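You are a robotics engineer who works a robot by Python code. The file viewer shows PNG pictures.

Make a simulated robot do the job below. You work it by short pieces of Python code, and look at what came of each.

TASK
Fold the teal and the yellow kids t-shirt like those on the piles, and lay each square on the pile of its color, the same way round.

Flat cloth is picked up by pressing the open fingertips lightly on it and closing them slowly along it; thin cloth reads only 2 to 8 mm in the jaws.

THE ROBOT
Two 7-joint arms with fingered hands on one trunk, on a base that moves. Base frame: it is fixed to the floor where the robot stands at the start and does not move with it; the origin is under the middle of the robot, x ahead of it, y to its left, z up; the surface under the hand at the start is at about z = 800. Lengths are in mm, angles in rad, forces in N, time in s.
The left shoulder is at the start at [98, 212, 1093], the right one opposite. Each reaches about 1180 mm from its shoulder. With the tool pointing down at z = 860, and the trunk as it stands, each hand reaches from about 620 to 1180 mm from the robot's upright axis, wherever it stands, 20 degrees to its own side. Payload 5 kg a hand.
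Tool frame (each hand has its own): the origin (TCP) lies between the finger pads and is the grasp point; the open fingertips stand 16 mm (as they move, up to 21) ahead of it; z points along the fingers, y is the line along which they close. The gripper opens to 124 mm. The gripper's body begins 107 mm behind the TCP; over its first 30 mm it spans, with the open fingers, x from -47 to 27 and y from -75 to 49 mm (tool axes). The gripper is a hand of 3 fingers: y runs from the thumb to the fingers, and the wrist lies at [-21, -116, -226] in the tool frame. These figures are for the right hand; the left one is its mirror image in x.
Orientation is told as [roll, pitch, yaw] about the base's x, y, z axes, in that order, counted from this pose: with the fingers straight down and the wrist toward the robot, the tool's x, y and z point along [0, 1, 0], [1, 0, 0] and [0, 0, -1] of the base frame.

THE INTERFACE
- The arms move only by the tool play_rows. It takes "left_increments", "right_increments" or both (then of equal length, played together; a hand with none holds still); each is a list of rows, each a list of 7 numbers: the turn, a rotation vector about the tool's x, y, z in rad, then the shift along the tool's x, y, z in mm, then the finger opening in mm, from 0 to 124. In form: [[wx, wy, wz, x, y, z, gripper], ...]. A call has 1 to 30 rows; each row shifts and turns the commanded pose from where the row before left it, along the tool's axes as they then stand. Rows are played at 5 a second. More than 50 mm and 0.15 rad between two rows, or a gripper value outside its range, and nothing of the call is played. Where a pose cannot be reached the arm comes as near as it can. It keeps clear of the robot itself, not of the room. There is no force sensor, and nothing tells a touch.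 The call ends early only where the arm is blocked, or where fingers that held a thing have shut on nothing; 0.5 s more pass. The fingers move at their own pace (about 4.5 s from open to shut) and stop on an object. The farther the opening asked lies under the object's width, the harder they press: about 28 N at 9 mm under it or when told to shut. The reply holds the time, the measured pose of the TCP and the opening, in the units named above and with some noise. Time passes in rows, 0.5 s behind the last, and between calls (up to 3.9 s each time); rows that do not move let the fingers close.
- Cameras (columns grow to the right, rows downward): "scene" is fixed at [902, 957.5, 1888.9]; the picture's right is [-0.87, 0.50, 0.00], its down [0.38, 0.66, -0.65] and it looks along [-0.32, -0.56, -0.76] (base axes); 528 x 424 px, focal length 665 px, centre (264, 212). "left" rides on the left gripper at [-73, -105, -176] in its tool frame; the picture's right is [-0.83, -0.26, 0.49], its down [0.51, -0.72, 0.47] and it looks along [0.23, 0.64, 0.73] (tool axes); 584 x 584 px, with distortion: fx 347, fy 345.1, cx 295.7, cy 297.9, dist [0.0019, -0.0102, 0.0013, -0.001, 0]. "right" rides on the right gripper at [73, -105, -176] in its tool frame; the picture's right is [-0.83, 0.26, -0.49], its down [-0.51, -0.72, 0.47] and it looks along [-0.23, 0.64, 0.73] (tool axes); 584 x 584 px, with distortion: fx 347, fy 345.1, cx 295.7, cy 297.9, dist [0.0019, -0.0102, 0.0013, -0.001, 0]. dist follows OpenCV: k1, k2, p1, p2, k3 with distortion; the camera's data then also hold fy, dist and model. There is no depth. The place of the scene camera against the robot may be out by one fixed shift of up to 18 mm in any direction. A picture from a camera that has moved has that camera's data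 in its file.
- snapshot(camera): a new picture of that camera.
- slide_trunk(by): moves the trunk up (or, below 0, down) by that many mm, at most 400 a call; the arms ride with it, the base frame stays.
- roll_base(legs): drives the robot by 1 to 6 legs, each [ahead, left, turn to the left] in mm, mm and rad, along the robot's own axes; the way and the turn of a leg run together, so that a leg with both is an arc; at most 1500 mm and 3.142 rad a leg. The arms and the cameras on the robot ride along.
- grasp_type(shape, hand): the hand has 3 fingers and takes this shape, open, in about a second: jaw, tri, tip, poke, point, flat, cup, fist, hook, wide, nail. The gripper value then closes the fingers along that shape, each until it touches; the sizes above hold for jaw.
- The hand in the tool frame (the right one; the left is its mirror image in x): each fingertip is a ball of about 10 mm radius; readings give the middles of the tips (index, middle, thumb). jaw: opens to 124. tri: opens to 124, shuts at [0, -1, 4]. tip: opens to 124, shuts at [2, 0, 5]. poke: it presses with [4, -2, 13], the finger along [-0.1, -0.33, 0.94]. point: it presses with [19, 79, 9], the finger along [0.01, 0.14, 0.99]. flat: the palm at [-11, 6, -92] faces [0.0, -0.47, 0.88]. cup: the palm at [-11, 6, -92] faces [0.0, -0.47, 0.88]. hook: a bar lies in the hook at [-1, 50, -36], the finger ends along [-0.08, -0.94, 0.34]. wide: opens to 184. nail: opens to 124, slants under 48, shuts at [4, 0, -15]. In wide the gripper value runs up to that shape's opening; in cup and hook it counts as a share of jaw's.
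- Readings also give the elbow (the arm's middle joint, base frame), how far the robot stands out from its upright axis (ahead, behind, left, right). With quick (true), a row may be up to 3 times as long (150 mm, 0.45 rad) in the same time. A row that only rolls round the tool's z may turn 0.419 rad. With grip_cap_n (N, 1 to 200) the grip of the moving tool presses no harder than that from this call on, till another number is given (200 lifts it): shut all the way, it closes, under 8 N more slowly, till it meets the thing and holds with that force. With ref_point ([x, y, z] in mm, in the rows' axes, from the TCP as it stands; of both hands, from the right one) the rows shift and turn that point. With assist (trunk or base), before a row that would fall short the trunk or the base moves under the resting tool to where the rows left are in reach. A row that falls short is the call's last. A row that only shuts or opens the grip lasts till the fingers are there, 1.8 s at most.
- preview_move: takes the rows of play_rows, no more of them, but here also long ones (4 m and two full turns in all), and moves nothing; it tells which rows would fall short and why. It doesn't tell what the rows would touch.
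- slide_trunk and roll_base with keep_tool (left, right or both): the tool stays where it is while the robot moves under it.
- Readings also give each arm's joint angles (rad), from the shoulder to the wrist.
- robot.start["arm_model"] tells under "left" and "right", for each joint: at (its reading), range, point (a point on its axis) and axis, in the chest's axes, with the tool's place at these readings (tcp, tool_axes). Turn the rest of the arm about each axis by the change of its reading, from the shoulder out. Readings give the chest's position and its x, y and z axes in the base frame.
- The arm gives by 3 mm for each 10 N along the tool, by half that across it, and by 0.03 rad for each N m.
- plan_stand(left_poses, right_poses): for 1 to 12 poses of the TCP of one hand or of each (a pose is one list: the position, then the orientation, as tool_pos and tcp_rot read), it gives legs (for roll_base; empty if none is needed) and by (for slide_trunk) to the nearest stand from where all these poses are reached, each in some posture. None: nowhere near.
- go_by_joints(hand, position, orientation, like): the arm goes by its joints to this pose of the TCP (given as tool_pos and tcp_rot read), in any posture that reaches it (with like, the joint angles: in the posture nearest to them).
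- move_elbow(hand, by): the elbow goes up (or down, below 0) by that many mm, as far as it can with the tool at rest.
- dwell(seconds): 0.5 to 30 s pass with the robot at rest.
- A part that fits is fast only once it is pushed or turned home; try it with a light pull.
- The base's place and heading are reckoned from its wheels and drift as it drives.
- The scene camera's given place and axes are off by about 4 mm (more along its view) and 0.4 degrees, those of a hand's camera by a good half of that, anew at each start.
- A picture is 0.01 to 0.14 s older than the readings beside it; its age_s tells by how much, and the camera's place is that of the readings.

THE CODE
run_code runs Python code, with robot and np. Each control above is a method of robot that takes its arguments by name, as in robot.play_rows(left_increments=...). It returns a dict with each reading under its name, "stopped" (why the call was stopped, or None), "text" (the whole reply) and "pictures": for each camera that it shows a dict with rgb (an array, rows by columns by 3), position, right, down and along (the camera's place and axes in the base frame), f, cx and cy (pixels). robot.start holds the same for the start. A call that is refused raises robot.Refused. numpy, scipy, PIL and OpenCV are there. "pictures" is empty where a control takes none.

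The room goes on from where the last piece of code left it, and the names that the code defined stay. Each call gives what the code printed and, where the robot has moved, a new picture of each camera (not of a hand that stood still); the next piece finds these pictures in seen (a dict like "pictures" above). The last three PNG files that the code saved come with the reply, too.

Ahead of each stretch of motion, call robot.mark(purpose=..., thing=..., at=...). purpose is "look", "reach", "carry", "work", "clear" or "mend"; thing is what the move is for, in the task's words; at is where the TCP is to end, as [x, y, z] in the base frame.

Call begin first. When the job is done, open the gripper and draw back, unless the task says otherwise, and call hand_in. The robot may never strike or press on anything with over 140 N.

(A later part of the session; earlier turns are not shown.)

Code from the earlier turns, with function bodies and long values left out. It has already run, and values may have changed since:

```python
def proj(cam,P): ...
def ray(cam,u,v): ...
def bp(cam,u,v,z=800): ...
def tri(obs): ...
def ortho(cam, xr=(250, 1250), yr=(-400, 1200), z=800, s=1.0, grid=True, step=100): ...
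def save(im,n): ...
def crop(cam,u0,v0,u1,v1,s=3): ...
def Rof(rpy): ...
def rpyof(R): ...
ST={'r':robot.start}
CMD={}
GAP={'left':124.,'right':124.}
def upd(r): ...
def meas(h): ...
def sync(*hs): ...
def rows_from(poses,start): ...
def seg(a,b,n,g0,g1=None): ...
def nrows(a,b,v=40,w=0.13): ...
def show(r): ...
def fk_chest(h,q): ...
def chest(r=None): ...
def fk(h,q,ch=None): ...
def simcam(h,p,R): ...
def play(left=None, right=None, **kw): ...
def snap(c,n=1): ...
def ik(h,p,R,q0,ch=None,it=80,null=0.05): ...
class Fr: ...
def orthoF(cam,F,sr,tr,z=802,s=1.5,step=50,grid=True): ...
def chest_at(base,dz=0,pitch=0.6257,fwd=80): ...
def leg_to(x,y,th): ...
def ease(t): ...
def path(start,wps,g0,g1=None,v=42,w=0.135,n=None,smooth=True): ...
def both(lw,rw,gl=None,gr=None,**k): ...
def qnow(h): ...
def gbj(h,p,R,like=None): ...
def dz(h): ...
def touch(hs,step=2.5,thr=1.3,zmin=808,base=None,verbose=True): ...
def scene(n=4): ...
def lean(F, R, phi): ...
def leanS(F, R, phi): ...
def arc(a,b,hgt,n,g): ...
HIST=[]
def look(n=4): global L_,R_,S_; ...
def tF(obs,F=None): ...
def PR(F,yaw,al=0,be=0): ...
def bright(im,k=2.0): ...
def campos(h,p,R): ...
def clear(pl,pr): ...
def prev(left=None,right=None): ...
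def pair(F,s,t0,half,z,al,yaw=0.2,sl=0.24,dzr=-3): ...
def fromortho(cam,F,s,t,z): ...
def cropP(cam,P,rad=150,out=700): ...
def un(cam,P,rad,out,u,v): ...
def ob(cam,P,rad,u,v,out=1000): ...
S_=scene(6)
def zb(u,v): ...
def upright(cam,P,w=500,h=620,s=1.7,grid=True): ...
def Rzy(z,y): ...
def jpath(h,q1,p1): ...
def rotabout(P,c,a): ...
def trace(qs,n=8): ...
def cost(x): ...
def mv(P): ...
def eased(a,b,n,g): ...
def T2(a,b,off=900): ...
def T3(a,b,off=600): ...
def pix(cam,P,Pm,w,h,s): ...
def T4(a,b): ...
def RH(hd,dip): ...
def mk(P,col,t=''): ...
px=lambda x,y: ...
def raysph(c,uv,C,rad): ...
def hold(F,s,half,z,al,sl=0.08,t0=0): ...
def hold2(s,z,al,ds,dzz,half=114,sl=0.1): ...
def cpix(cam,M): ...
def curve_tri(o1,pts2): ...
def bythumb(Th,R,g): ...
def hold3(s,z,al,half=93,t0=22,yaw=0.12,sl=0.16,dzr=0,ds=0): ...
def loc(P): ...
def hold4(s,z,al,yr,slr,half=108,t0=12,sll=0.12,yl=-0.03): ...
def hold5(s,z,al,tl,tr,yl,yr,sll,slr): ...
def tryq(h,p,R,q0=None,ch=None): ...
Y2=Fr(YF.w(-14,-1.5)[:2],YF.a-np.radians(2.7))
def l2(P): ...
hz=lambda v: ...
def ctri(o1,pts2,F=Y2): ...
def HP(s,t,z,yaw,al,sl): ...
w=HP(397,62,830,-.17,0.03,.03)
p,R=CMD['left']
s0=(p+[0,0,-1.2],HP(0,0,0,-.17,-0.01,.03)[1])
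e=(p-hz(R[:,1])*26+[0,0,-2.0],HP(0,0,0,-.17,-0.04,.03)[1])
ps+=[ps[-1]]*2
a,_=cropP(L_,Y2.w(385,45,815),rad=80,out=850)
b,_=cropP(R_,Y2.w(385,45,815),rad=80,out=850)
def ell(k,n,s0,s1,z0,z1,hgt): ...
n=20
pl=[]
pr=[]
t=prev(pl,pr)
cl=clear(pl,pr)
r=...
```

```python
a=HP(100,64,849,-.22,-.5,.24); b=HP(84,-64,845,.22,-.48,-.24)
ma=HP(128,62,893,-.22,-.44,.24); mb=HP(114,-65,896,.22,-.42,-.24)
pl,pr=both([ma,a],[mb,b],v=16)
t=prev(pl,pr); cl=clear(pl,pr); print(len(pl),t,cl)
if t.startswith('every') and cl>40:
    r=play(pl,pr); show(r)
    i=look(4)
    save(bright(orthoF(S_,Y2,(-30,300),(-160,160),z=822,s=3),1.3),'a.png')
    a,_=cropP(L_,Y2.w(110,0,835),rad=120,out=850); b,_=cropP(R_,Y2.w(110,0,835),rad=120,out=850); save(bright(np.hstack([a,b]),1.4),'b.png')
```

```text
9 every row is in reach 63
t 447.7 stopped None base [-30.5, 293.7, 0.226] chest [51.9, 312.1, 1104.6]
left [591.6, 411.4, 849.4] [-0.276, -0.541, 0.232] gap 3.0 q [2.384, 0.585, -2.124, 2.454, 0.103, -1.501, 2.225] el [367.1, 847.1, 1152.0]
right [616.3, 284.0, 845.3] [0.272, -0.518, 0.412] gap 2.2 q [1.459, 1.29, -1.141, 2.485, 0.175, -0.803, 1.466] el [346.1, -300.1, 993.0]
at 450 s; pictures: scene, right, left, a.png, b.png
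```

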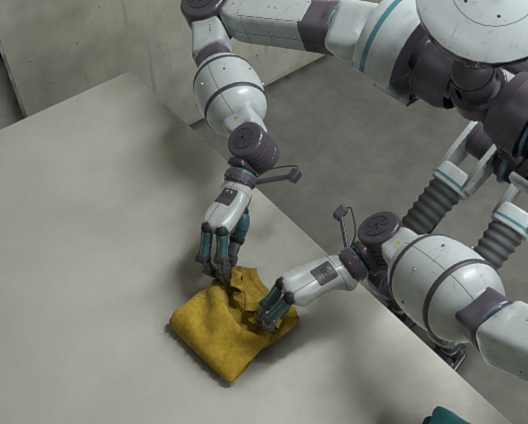

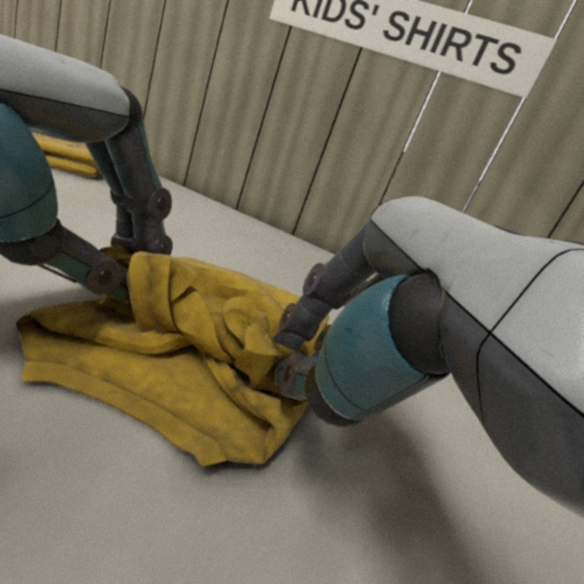

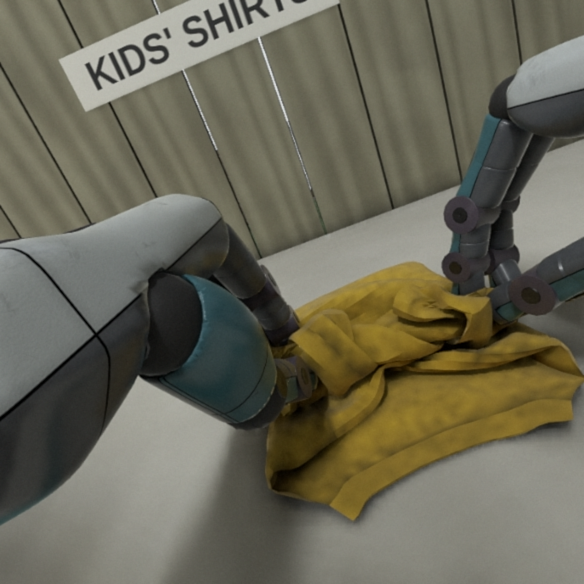

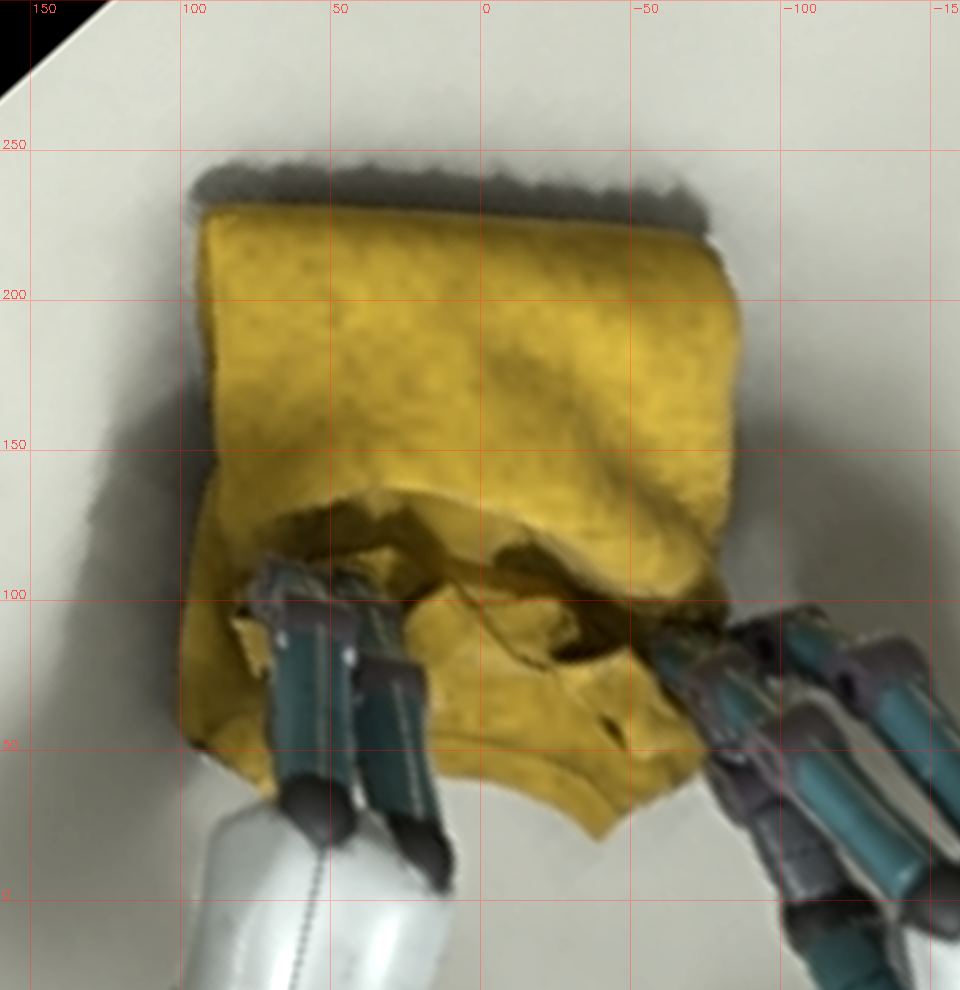

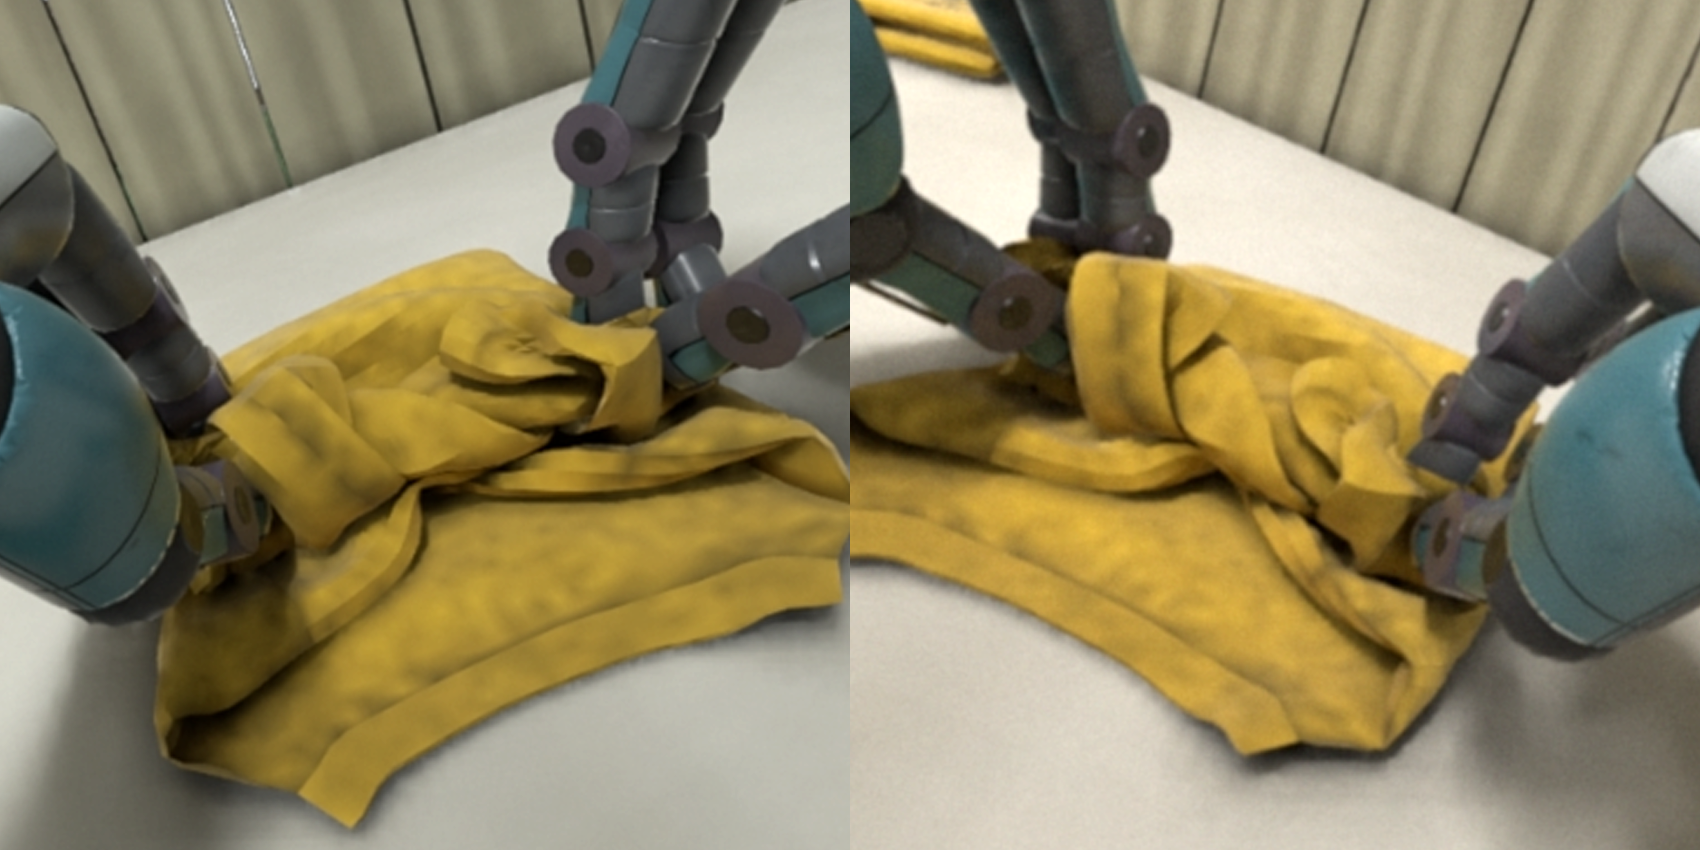

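```python
i=look(10)
a,M=cropP(S_,Y2.w(110,0,840),rad=105,out=1100); save(bright(a,1.5),'a.png')
a,M=cropP(HIST[i-2][0],Y2.w(190,0,900),rad=125,out=1100); save(bright(a,1.7),'b.png')
print(i,l2(S_['position']))
```

```text
108 [ 579.9  484.2 1888.9]
at 453 s; pictures: a.png, b.png
```

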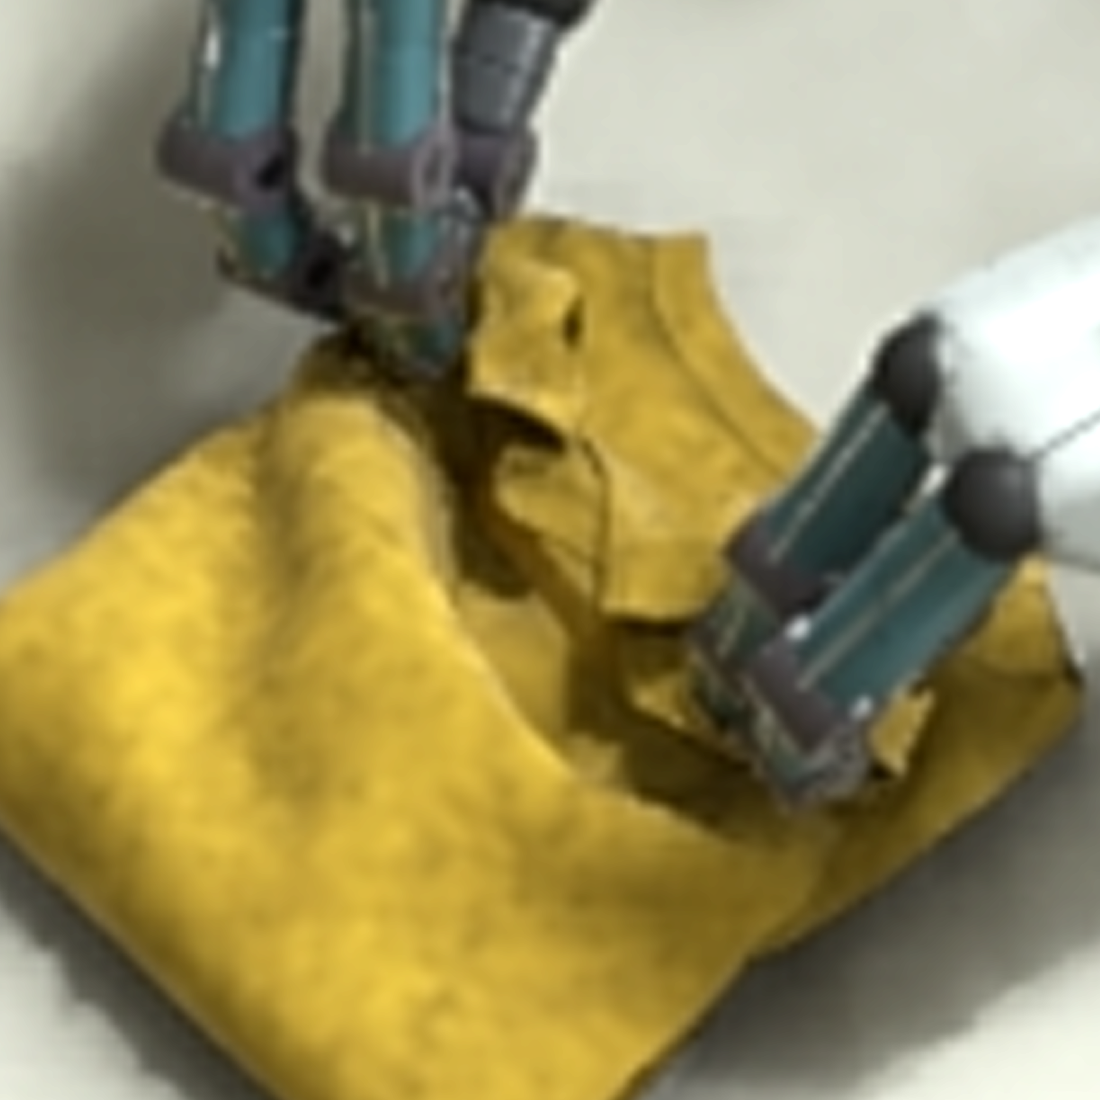

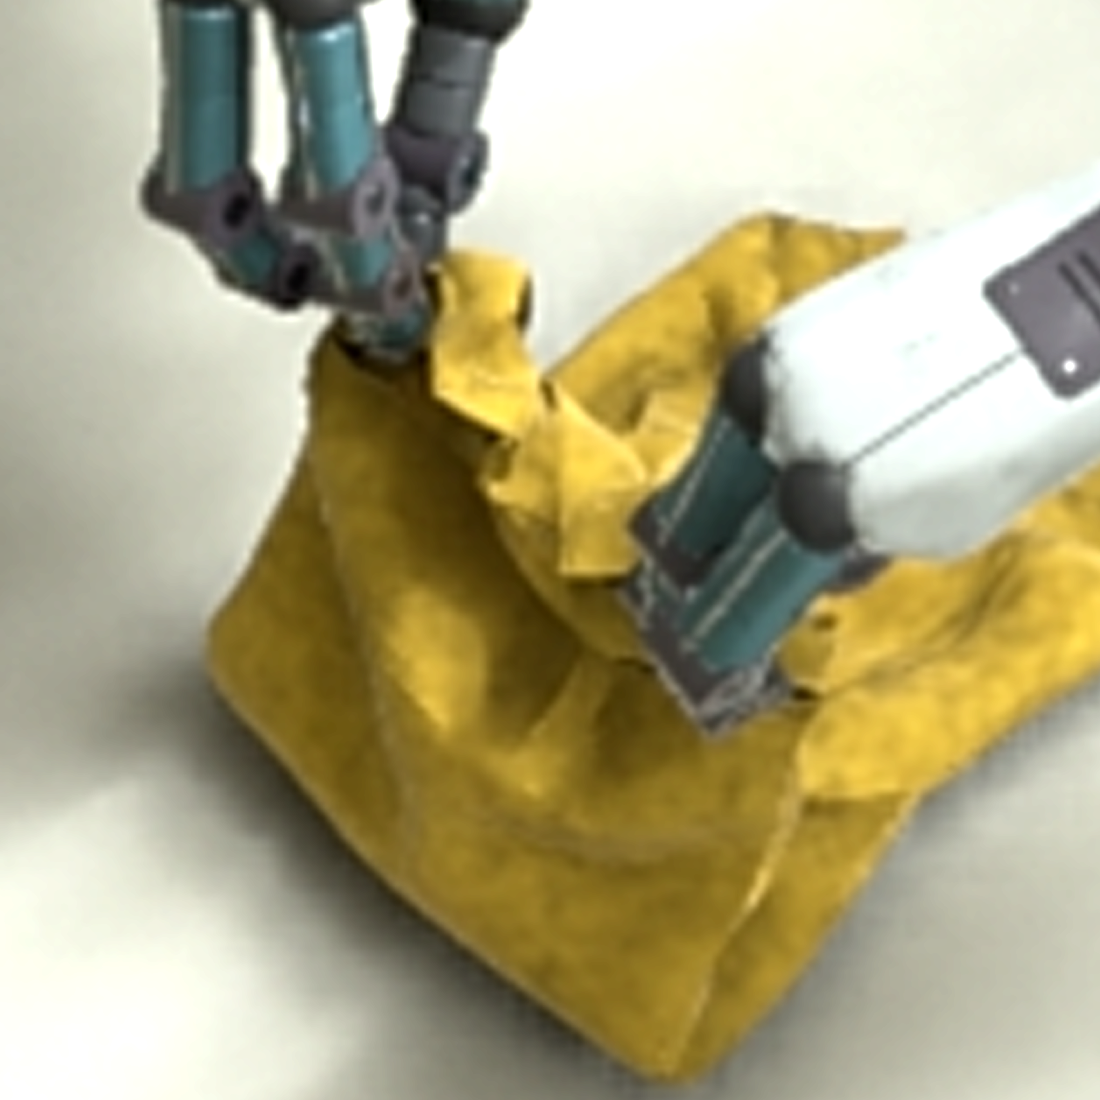

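```python
for al,ds in [(-.5,20),(-.7,20),(-.85,20)]:
    a=HP(100-ds,67,846,-.22,al,.24); b=HP(84-ds+2,-66,842,.22,al,-.24)
    pl,pr=both([a],[b],v=10,w=0.07)
    print(al,prev(pl,pr)[:500],clear(pl,pr))
print(tF([(L_,*proj(L_,Y2.w(150,0,850))),(S_,*proj(S_,Y2.w(150,0,850)))],Y2))
a,M1=cropP(L_,Y2.w(110,0,835),rad=120,out=850); fl=cpix(L_,M1); b,M2=cropP(R_,Y2.w(110,0,835),rad=120,out=850); fr=cpix(R_,M2)
a,M3=cropP(S_,Y2.w(110,0,840),rad=105,out=1100); fs=cpix(S_,M3)
print('N left',tF([fl(352,826),(R_,24,380)],Y2),'N right',tF([fl(840,600),fr(395,755),fs(705,235)],Y2))
print('tail L',tF([fl(322,358),fs(605,610)],Y2),tF([fr(315,262),fs(605,610)],Y2))
top=[fl(*q) for q in [(230,355),(290,325),(350,295),(420,265),(480,250),(520,265)]]
for q in [(330,400),(410,450),(450,590),(500,690),(560,770)]: print(ctri(fs(*q),top))
```

```text
-0.5 right hand would fall short: row 3 (row 3: joint 4 at its end (1 is at the shoulder); short by 6.0 mm and 0.0 rad; the last pose is in reach with the trunk moved by 50.0 mm; with assist the robot looks for a place from which the rows are in reach) 65
-0.7 right hand would fall short: row 3, 4 (row 3: joint 4 at its end (1 is at the shoulder); short by 6.0 mm and 0.052 rad; the last pose is in reach with the trunk moved by 50.0 mm; with assist the robot looks for a place from which the rows are in reach) 58
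-0.85 every row is in reach 47
(array([150.1,   0. , 850. ]), array([0.1, 0.1]))
N left (array([ 24.5,  63.6, 809.3]), array([0.2, 0.2])) N right (array([ 16.9, -41.2, 817.7]), array([1. , 0.8, 0.5]))
tail L (array([122. ,  23.9, 861.4]), array([3.8, 3.8])) (array([121.8,  40.6, 868.8]), array([9.9, 9.9]))
(array([125.1, -47.3, 865.1]), 0.0)
(array([127.7, -21.2, 875.8]), 0.1)
(array([143.8,   5.4, 869.8]), 0.0)
(array([151.9,  26.9, 865.1]), 0.1)
(array([155.8,  45.2, 861.8]), 1.5)
at 453 s; pictures: scene
```

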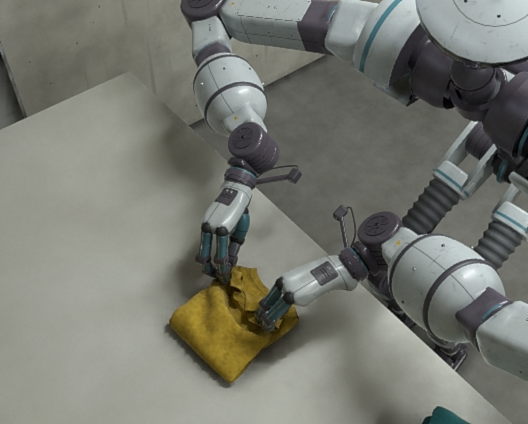

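```python
robot.mark(purpose='work',thing='yellow kids t-shirt',at=[float(x) for x in Y2.w(76,67,846)])
r=upd(robot.slide_trunk(by=70,keep_tool='both')); show(r)
a=HP(76,67,845,-.22,-.72,.25); b=HP(62,-65,841,.22,-.72,-.25)
pl,pr=both([a],[b],v=8,w=0.06)
t=prev(pl,pr); cl=clear(pl,pr); print(len(pl),t,cl)
if t.startswith('every') and cl>40:
    r=play(pl,pr); show(r)
    i=look(5)
    a,M3=cropP(S_,Y2.w(120,0,835),rad=130,out=1000); fs=cpix(S_,M3); save(bright(a,1.4),'a.png')
    a,M1=cropP(L_,Y2.w(100,0,835),rad=120,out=850); fl=cpix(L_,M1); b,M2=cropP(R_,Y2.w(100,0,835),rad=120,out=850); fr=cpix(R_,M2); save(bright(np.hstack([a,b]),1.4),'b.png')
    save(bright(orthoF(S_,Y2,(-30,300),(-160,160),z=822,s=2.5),1.3),'c.png')
```

```text
t 454.6 stopped None base [-30.5, 293.7, 0.226] chest [40.2, 309.2, 1168.6]
left [591.7, 411.3, 848.4] [-0.274, -0.539, 0.232] gap 3.0 q [2.241, 0.546, -2.211, 2.368, -0.024, -1.485, 2.286] el [371.0, 832.9, 1180.3]
right [616.7, 284.7, 844.0] [0.274, -0.517, 0.412] gap 2.2 q [1.328, 1.243, -1.213, 2.396, -0.017, -0.742, 1.548] el [338.2, -293.1, 1031.9]
5 every row is in reach 57
t 456.0 stopped None base [-30.6, 293.7, 0.226] chest [39.9, 309.1, 1168.9]
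left [567.2, 406.6, 845.2] [-0.335, -0.747, 0.326] gap 3.0 q [2.004, 0.553, -2.15, 2.386, -0.363, -1.733, 2.189] el [362.9, 833.9, 1081.8]
right [595.6, 276.1, 841.1] [0.334, -0.749, 0.313] gap 2.2 q [1.066, 1.248, -1.143, 2.424, -0.613, -0.796, 1.897] el [302.2, -302.1, 1005.0]
at 459 s; pictures: scene, right, left, a.png, b.png, c.png
```

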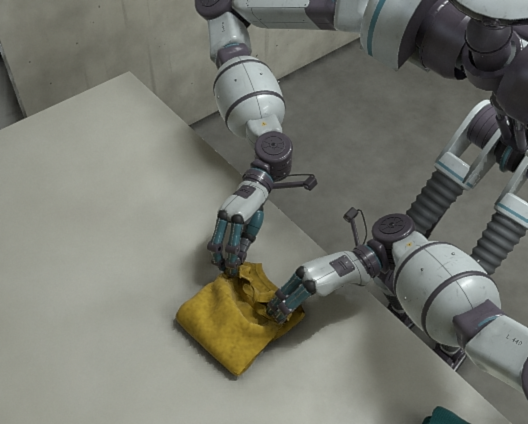

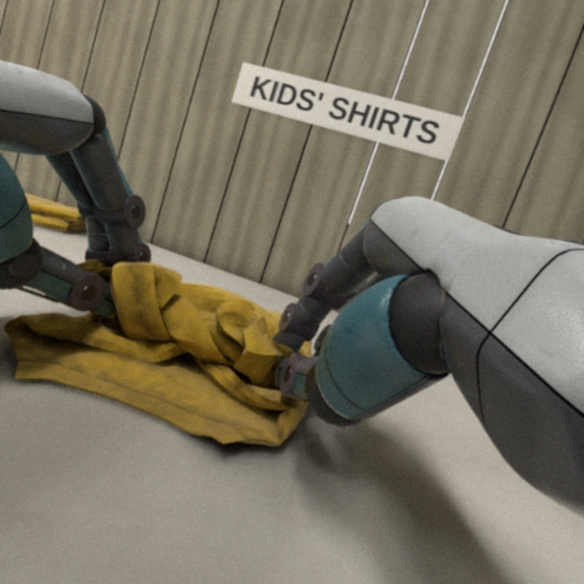

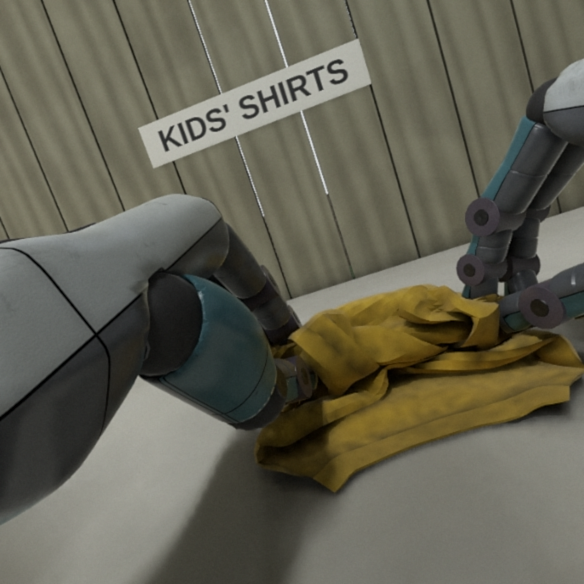

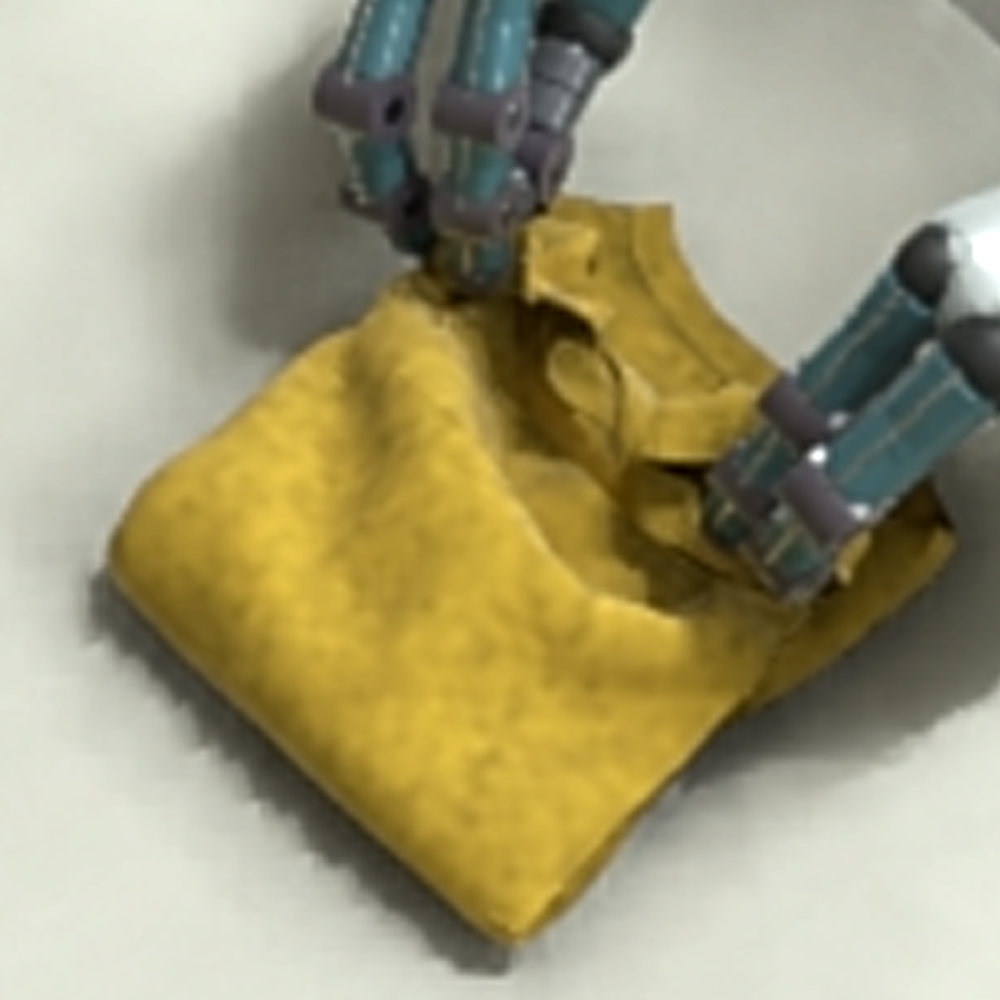

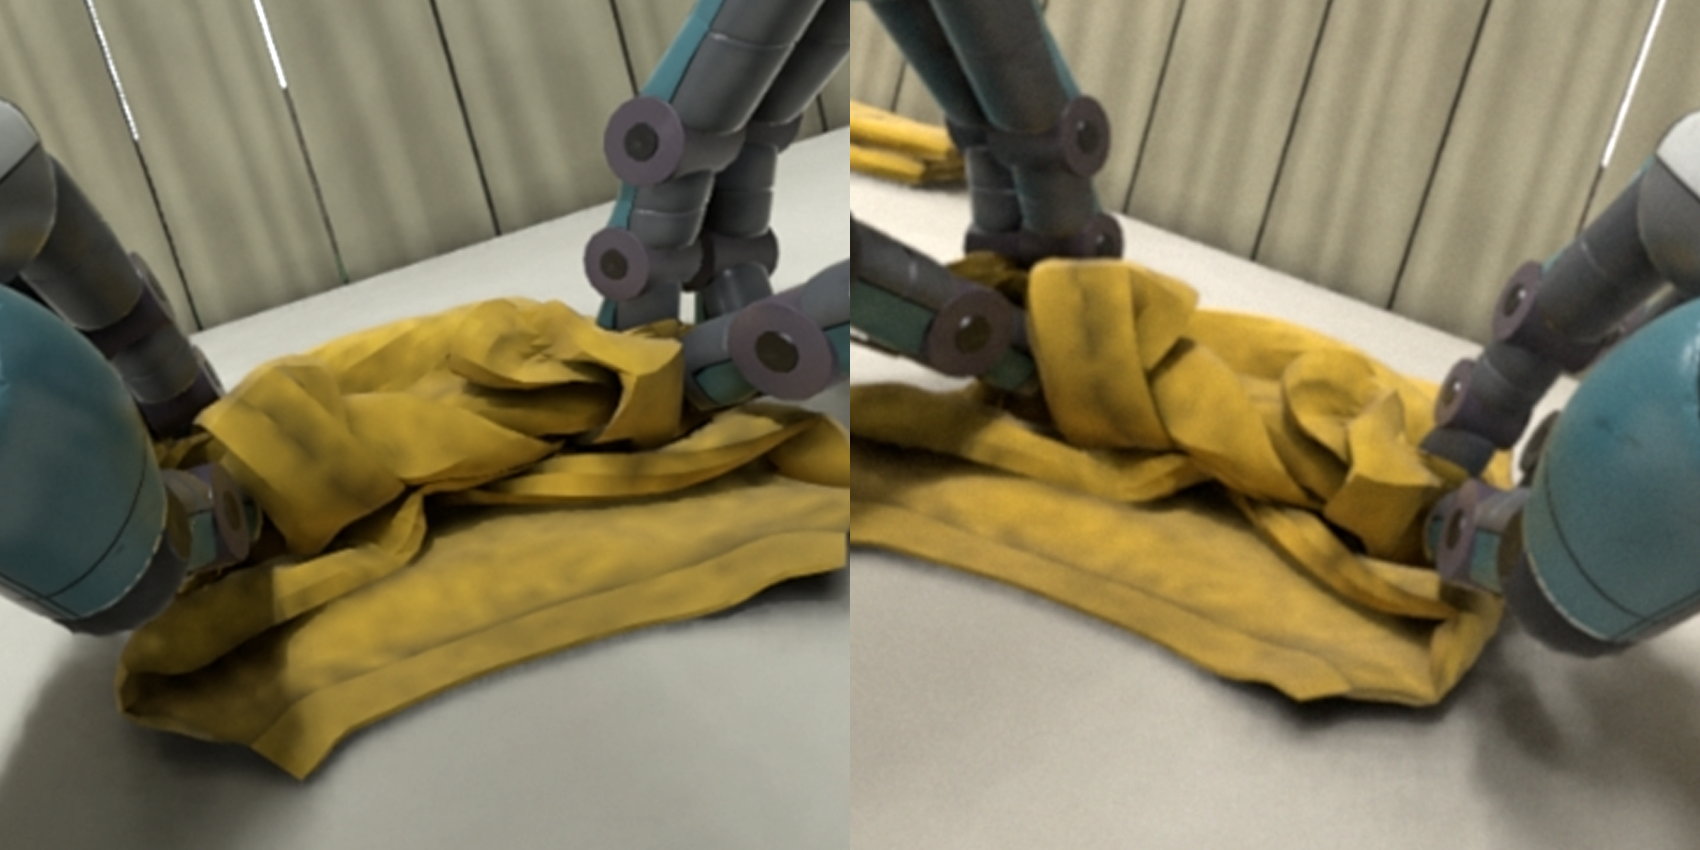

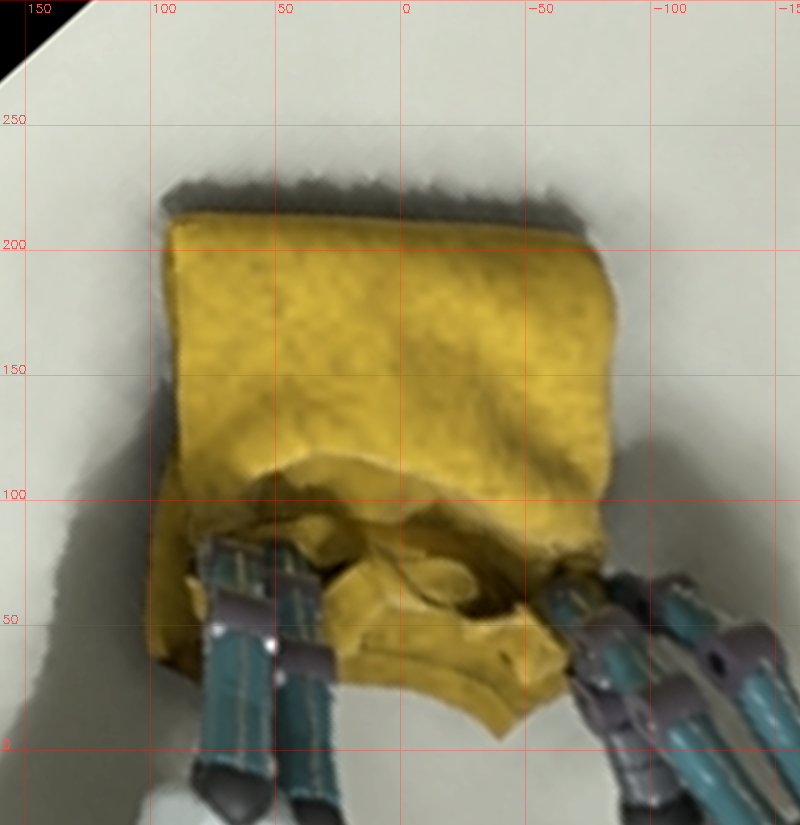

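```python
import inspect
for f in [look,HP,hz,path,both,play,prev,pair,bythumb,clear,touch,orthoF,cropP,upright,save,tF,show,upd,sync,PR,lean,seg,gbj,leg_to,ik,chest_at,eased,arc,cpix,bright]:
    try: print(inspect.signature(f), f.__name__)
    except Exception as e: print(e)
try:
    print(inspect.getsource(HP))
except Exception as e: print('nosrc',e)
look(1)
print(CMD['left'][0],CMD['right'][0],GAP)
```

```text
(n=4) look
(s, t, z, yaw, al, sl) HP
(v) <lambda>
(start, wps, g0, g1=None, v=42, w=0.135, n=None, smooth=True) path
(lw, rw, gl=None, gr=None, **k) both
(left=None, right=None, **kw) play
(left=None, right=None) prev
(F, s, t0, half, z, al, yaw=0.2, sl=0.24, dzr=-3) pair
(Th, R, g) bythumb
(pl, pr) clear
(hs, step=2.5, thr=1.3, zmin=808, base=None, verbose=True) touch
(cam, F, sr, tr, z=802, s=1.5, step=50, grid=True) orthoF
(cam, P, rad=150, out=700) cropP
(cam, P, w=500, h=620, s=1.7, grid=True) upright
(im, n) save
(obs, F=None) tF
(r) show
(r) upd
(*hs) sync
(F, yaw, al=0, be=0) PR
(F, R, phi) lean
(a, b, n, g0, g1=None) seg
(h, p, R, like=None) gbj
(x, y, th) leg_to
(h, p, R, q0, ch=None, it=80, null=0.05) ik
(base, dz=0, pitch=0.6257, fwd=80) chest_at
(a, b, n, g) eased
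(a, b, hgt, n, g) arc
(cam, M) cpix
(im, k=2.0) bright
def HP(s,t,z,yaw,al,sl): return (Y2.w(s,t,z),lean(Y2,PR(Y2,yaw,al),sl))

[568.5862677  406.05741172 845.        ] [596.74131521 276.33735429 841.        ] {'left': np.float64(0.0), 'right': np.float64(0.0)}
at 460 s; pictures: none, as the robot has not moved
```

```python
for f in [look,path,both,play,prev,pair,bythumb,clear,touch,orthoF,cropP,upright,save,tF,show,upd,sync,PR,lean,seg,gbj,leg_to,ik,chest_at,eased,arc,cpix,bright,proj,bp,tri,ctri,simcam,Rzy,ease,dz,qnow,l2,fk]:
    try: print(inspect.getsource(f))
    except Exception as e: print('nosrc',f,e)
save(S_['rgb'],'s');save(L_['rgb'],'l');save(R_['rgb'],'r')
```

```text
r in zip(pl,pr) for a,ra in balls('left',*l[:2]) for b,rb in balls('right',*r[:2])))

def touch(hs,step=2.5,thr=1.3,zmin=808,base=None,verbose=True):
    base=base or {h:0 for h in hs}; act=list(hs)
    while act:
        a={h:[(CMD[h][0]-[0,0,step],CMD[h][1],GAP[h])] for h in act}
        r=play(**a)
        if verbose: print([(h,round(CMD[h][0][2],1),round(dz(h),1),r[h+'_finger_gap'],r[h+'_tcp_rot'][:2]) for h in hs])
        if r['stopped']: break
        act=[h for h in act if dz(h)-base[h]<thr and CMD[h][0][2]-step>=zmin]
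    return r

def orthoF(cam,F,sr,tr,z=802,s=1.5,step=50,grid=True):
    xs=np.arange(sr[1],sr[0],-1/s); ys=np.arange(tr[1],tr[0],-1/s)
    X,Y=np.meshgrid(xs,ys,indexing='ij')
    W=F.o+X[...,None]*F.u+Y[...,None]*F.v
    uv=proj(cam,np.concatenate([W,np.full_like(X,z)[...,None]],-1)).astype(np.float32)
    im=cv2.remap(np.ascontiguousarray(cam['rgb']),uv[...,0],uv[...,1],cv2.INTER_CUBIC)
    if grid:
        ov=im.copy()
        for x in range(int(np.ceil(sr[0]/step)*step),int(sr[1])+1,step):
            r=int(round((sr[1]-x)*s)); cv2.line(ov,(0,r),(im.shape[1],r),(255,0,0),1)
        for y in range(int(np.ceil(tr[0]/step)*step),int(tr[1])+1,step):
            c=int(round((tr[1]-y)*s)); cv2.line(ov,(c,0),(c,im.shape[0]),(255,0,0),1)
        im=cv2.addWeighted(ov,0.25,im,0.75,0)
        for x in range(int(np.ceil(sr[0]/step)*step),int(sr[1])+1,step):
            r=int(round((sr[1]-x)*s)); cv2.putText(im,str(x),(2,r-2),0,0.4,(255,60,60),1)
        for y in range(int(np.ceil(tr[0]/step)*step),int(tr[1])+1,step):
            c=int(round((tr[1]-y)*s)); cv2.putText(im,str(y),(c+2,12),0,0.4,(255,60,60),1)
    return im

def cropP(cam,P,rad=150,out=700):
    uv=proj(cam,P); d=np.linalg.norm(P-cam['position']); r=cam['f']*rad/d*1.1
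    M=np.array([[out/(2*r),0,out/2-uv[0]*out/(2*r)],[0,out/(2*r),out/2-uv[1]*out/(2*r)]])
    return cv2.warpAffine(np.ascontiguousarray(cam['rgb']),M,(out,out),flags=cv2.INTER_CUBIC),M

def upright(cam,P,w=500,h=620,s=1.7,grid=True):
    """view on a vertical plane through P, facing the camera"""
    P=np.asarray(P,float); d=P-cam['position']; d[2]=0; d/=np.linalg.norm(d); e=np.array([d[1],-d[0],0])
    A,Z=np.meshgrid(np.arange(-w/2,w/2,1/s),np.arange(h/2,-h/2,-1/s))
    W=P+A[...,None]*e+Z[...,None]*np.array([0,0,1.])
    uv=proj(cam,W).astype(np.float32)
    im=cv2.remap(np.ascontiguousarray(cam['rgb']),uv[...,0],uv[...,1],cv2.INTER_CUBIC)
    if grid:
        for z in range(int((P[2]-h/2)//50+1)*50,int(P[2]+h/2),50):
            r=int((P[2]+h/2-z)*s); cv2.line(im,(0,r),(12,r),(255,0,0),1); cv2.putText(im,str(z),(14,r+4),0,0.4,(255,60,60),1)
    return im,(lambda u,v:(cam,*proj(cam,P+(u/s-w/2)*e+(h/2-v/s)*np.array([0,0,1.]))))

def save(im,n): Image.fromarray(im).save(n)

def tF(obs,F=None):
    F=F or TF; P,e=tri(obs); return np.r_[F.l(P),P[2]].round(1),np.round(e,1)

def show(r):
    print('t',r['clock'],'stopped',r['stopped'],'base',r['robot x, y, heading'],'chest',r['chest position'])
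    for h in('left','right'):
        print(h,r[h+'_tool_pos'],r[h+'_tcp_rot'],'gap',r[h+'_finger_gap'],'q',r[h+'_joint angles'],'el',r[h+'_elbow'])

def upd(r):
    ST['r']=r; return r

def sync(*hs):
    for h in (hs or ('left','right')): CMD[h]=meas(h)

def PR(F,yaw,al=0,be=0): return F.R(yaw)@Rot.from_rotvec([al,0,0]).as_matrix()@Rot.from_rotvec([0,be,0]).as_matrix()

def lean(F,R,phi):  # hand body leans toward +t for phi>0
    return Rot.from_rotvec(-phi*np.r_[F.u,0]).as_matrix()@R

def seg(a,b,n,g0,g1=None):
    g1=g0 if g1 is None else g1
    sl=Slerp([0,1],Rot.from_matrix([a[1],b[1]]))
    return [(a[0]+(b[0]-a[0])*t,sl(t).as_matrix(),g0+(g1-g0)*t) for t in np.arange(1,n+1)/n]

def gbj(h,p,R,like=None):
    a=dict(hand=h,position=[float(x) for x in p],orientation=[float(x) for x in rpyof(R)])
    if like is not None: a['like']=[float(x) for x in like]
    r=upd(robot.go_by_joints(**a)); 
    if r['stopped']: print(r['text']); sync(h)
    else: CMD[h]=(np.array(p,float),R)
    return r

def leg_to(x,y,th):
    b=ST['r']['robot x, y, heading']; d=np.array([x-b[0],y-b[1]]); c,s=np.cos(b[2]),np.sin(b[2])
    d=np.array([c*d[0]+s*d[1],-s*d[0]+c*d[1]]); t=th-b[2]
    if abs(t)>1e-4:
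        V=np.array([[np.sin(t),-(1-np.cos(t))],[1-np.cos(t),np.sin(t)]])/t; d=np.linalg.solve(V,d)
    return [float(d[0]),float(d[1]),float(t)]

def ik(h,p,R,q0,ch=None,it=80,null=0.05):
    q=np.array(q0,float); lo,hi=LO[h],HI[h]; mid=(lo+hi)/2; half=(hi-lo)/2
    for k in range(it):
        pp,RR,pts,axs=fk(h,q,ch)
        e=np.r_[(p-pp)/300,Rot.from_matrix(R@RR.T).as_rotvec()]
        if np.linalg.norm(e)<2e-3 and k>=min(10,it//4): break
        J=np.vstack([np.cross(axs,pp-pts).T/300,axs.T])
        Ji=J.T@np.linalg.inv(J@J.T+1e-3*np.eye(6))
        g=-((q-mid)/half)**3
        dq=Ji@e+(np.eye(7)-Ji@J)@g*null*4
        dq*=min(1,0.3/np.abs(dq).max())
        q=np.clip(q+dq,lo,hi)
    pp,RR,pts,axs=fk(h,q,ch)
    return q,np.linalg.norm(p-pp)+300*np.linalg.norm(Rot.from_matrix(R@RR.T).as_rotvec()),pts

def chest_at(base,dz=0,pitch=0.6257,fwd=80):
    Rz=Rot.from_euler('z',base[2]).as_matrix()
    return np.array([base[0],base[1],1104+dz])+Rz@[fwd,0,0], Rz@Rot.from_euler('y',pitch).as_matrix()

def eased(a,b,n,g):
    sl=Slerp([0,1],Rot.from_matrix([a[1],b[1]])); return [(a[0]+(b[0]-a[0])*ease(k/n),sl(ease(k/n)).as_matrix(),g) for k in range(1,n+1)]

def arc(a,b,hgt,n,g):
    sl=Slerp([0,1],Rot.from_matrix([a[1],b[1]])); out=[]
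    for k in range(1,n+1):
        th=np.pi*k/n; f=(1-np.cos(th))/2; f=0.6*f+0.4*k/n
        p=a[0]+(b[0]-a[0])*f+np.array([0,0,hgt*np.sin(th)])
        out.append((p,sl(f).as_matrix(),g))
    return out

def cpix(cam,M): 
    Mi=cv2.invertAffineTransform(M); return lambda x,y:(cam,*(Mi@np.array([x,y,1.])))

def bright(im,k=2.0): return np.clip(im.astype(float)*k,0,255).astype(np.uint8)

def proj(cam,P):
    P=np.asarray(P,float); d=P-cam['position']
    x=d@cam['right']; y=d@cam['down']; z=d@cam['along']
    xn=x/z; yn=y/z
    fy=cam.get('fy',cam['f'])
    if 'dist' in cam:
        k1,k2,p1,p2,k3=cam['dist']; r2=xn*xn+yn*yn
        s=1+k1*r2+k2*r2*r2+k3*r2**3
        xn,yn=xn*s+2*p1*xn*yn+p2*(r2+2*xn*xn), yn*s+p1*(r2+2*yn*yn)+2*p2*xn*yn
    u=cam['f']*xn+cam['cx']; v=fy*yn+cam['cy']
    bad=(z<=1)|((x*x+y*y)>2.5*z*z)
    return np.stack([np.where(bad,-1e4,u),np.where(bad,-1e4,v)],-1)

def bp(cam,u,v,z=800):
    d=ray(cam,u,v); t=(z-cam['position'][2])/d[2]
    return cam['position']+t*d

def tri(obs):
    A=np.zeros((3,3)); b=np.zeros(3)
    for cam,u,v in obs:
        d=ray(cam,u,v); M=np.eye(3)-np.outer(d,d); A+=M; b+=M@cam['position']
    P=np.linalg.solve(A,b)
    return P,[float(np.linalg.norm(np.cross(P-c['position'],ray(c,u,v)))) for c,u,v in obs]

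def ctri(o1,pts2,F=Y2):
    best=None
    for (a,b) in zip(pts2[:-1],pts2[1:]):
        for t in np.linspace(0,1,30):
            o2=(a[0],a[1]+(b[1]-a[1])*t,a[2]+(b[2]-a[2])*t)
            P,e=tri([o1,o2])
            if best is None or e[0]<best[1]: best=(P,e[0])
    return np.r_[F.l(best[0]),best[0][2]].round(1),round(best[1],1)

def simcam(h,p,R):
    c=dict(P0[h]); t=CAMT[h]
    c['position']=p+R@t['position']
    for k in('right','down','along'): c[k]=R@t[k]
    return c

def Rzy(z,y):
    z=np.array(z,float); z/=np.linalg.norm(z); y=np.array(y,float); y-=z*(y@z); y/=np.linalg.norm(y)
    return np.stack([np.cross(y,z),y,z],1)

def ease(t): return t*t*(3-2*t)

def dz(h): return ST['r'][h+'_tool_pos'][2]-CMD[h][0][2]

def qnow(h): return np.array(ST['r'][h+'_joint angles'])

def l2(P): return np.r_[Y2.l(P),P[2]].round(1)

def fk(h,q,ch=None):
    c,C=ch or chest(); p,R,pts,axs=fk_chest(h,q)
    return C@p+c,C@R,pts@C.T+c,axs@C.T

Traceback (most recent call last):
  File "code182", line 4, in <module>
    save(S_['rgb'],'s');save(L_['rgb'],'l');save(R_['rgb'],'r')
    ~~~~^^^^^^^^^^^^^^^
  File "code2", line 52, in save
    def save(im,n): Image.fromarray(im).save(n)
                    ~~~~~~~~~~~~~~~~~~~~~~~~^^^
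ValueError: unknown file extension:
at 460 s; pictures: none, as the robot has not moved
```

```python
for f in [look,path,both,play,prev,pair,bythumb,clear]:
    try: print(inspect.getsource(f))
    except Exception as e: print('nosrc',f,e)
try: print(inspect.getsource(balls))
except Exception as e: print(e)
look(4)
show(ST['r'])
C=Y2.w(90,8,830)
a,Ms=cropP(S_,C,200,800); save(a,'s.png'); save(L_['rgb'],'l.png');save(R_['rgb'],'r.png')
```

```text
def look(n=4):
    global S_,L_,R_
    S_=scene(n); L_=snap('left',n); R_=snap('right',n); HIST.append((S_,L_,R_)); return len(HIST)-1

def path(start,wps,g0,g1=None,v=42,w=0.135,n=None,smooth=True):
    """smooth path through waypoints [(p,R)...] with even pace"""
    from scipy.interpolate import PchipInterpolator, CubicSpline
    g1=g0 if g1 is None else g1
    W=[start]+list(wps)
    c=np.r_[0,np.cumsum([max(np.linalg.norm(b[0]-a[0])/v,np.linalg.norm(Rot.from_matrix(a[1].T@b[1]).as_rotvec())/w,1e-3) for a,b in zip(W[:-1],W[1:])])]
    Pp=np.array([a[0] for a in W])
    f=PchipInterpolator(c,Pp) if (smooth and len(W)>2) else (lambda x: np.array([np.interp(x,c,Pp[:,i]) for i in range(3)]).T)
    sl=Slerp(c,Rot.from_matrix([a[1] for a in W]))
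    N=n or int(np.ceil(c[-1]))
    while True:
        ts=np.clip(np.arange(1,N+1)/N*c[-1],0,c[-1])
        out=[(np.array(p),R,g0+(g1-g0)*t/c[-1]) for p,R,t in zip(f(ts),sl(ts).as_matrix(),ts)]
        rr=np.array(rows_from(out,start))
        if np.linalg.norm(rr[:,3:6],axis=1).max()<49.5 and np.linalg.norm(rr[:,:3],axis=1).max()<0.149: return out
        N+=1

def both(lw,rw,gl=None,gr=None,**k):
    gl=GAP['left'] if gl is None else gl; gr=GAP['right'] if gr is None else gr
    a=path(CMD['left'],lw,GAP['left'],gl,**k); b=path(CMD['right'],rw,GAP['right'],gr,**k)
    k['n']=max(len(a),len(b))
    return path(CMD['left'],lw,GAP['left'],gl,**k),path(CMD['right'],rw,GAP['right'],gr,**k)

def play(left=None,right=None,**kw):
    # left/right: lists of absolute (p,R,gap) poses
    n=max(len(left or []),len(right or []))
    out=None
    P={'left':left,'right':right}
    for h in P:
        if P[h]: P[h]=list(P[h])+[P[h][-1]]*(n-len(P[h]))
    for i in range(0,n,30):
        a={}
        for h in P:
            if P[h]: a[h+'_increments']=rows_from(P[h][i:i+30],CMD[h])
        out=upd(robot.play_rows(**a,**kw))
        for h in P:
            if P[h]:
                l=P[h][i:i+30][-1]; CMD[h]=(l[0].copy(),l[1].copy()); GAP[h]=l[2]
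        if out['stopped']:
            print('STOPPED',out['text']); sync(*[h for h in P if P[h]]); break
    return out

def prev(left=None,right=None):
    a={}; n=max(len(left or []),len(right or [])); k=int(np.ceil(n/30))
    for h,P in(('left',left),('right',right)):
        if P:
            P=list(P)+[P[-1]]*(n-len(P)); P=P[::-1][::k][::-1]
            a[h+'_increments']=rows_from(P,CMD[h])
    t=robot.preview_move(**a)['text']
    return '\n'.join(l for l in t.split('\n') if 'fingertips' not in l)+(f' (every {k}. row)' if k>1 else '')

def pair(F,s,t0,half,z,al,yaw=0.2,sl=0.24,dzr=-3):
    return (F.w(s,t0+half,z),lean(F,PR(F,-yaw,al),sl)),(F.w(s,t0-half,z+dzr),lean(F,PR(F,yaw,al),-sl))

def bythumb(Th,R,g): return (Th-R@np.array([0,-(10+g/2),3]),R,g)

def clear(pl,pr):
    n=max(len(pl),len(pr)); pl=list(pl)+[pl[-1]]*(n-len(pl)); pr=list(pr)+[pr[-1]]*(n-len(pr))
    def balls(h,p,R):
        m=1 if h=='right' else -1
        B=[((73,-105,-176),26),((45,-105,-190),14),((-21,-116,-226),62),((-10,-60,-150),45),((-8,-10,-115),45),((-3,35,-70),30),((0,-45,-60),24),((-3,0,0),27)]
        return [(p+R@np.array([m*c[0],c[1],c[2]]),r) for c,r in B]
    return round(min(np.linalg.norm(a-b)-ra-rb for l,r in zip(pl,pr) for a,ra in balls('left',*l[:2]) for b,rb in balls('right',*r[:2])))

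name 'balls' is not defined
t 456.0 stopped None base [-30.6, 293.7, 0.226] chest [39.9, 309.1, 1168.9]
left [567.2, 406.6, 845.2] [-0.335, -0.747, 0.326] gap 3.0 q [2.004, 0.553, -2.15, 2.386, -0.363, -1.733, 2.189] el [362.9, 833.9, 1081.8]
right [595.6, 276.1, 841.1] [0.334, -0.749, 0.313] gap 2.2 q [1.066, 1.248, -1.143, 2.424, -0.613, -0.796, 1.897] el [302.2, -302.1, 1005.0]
at 460 s; pictures: s.png, l.png, r.png
```

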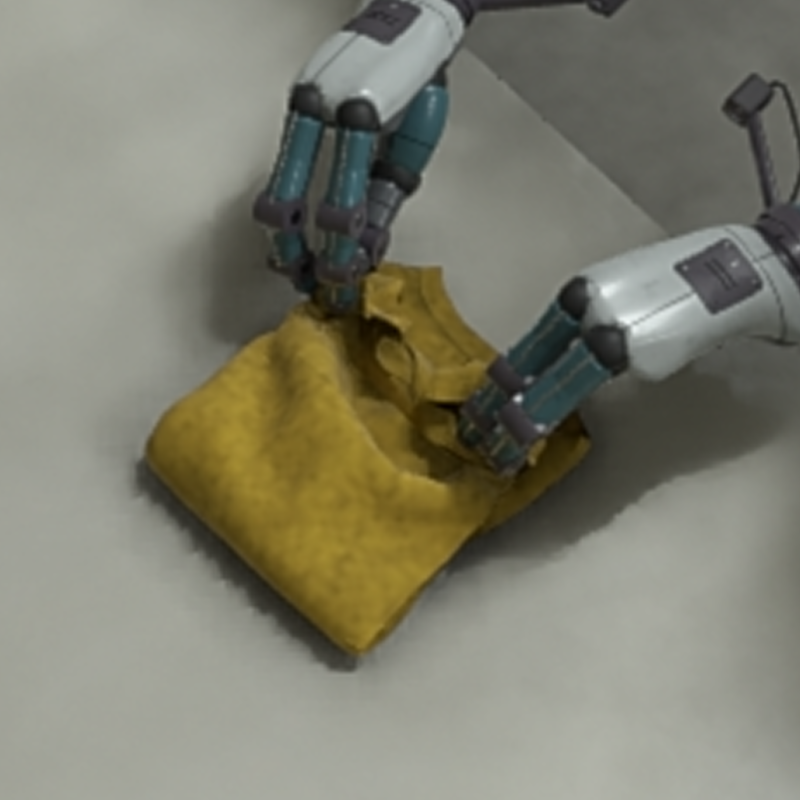

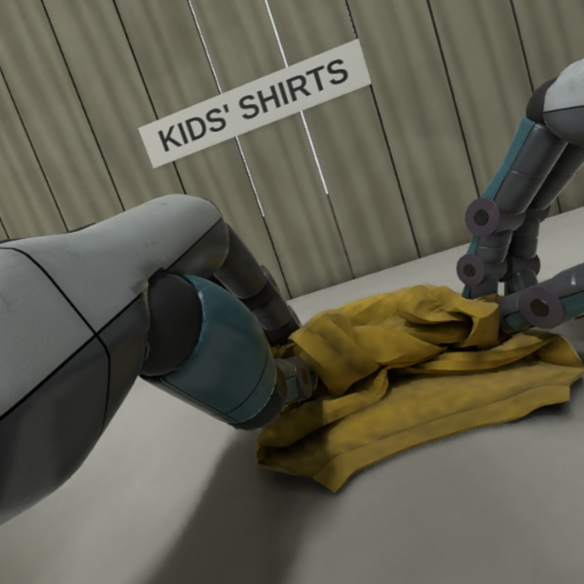

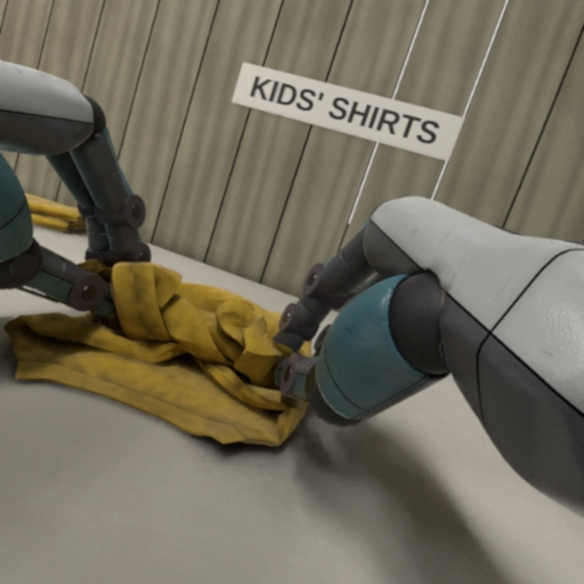

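```python
lw=[HP(73,68,850,-.22,-.62,.25)]; rw=[HP(59,-66,846,.22,-.62,-.25)]
a,b=both(lw,rw,22,22,n=6)
print(clear(a,b),prev(a,b))
robot.mark(purpose='clear',thing='yellow kids t-shirt',at=[float(x) for x in lw[0][0]])
r=play(a,b); show(r)
look(4)
a,Ms=cropP(S_,C,200,800); save(a,'s.png'); save(L_['rgb'],'l.png');save(R_['rgb'],'r.png')
```

```text
58 every row is in reach
t 461.2 stopped None base [-30.6, 293.7, 0.226] chest [40.0, 309.1, 1168.8]
left [564.0, 406.6, 850.1] [-0.304, -0.658, 0.278] gap 21.1 q [2.014, 0.6, -2.087, 2.416, -0.253, -1.646, 2.14] el [349.9, 849.1, 1088.9]
right [593.1, 274.5, 846.3] [0.306, -0.654, 0.359] gap 20.0 q [1.148, 1.276, -1.157, 2.447, -0.387, -0.763, 1.772] el [308.3, -306.2, 1023.0]
at 461 s; pictures: scene, right, left, s.png, l.png, r.png
```

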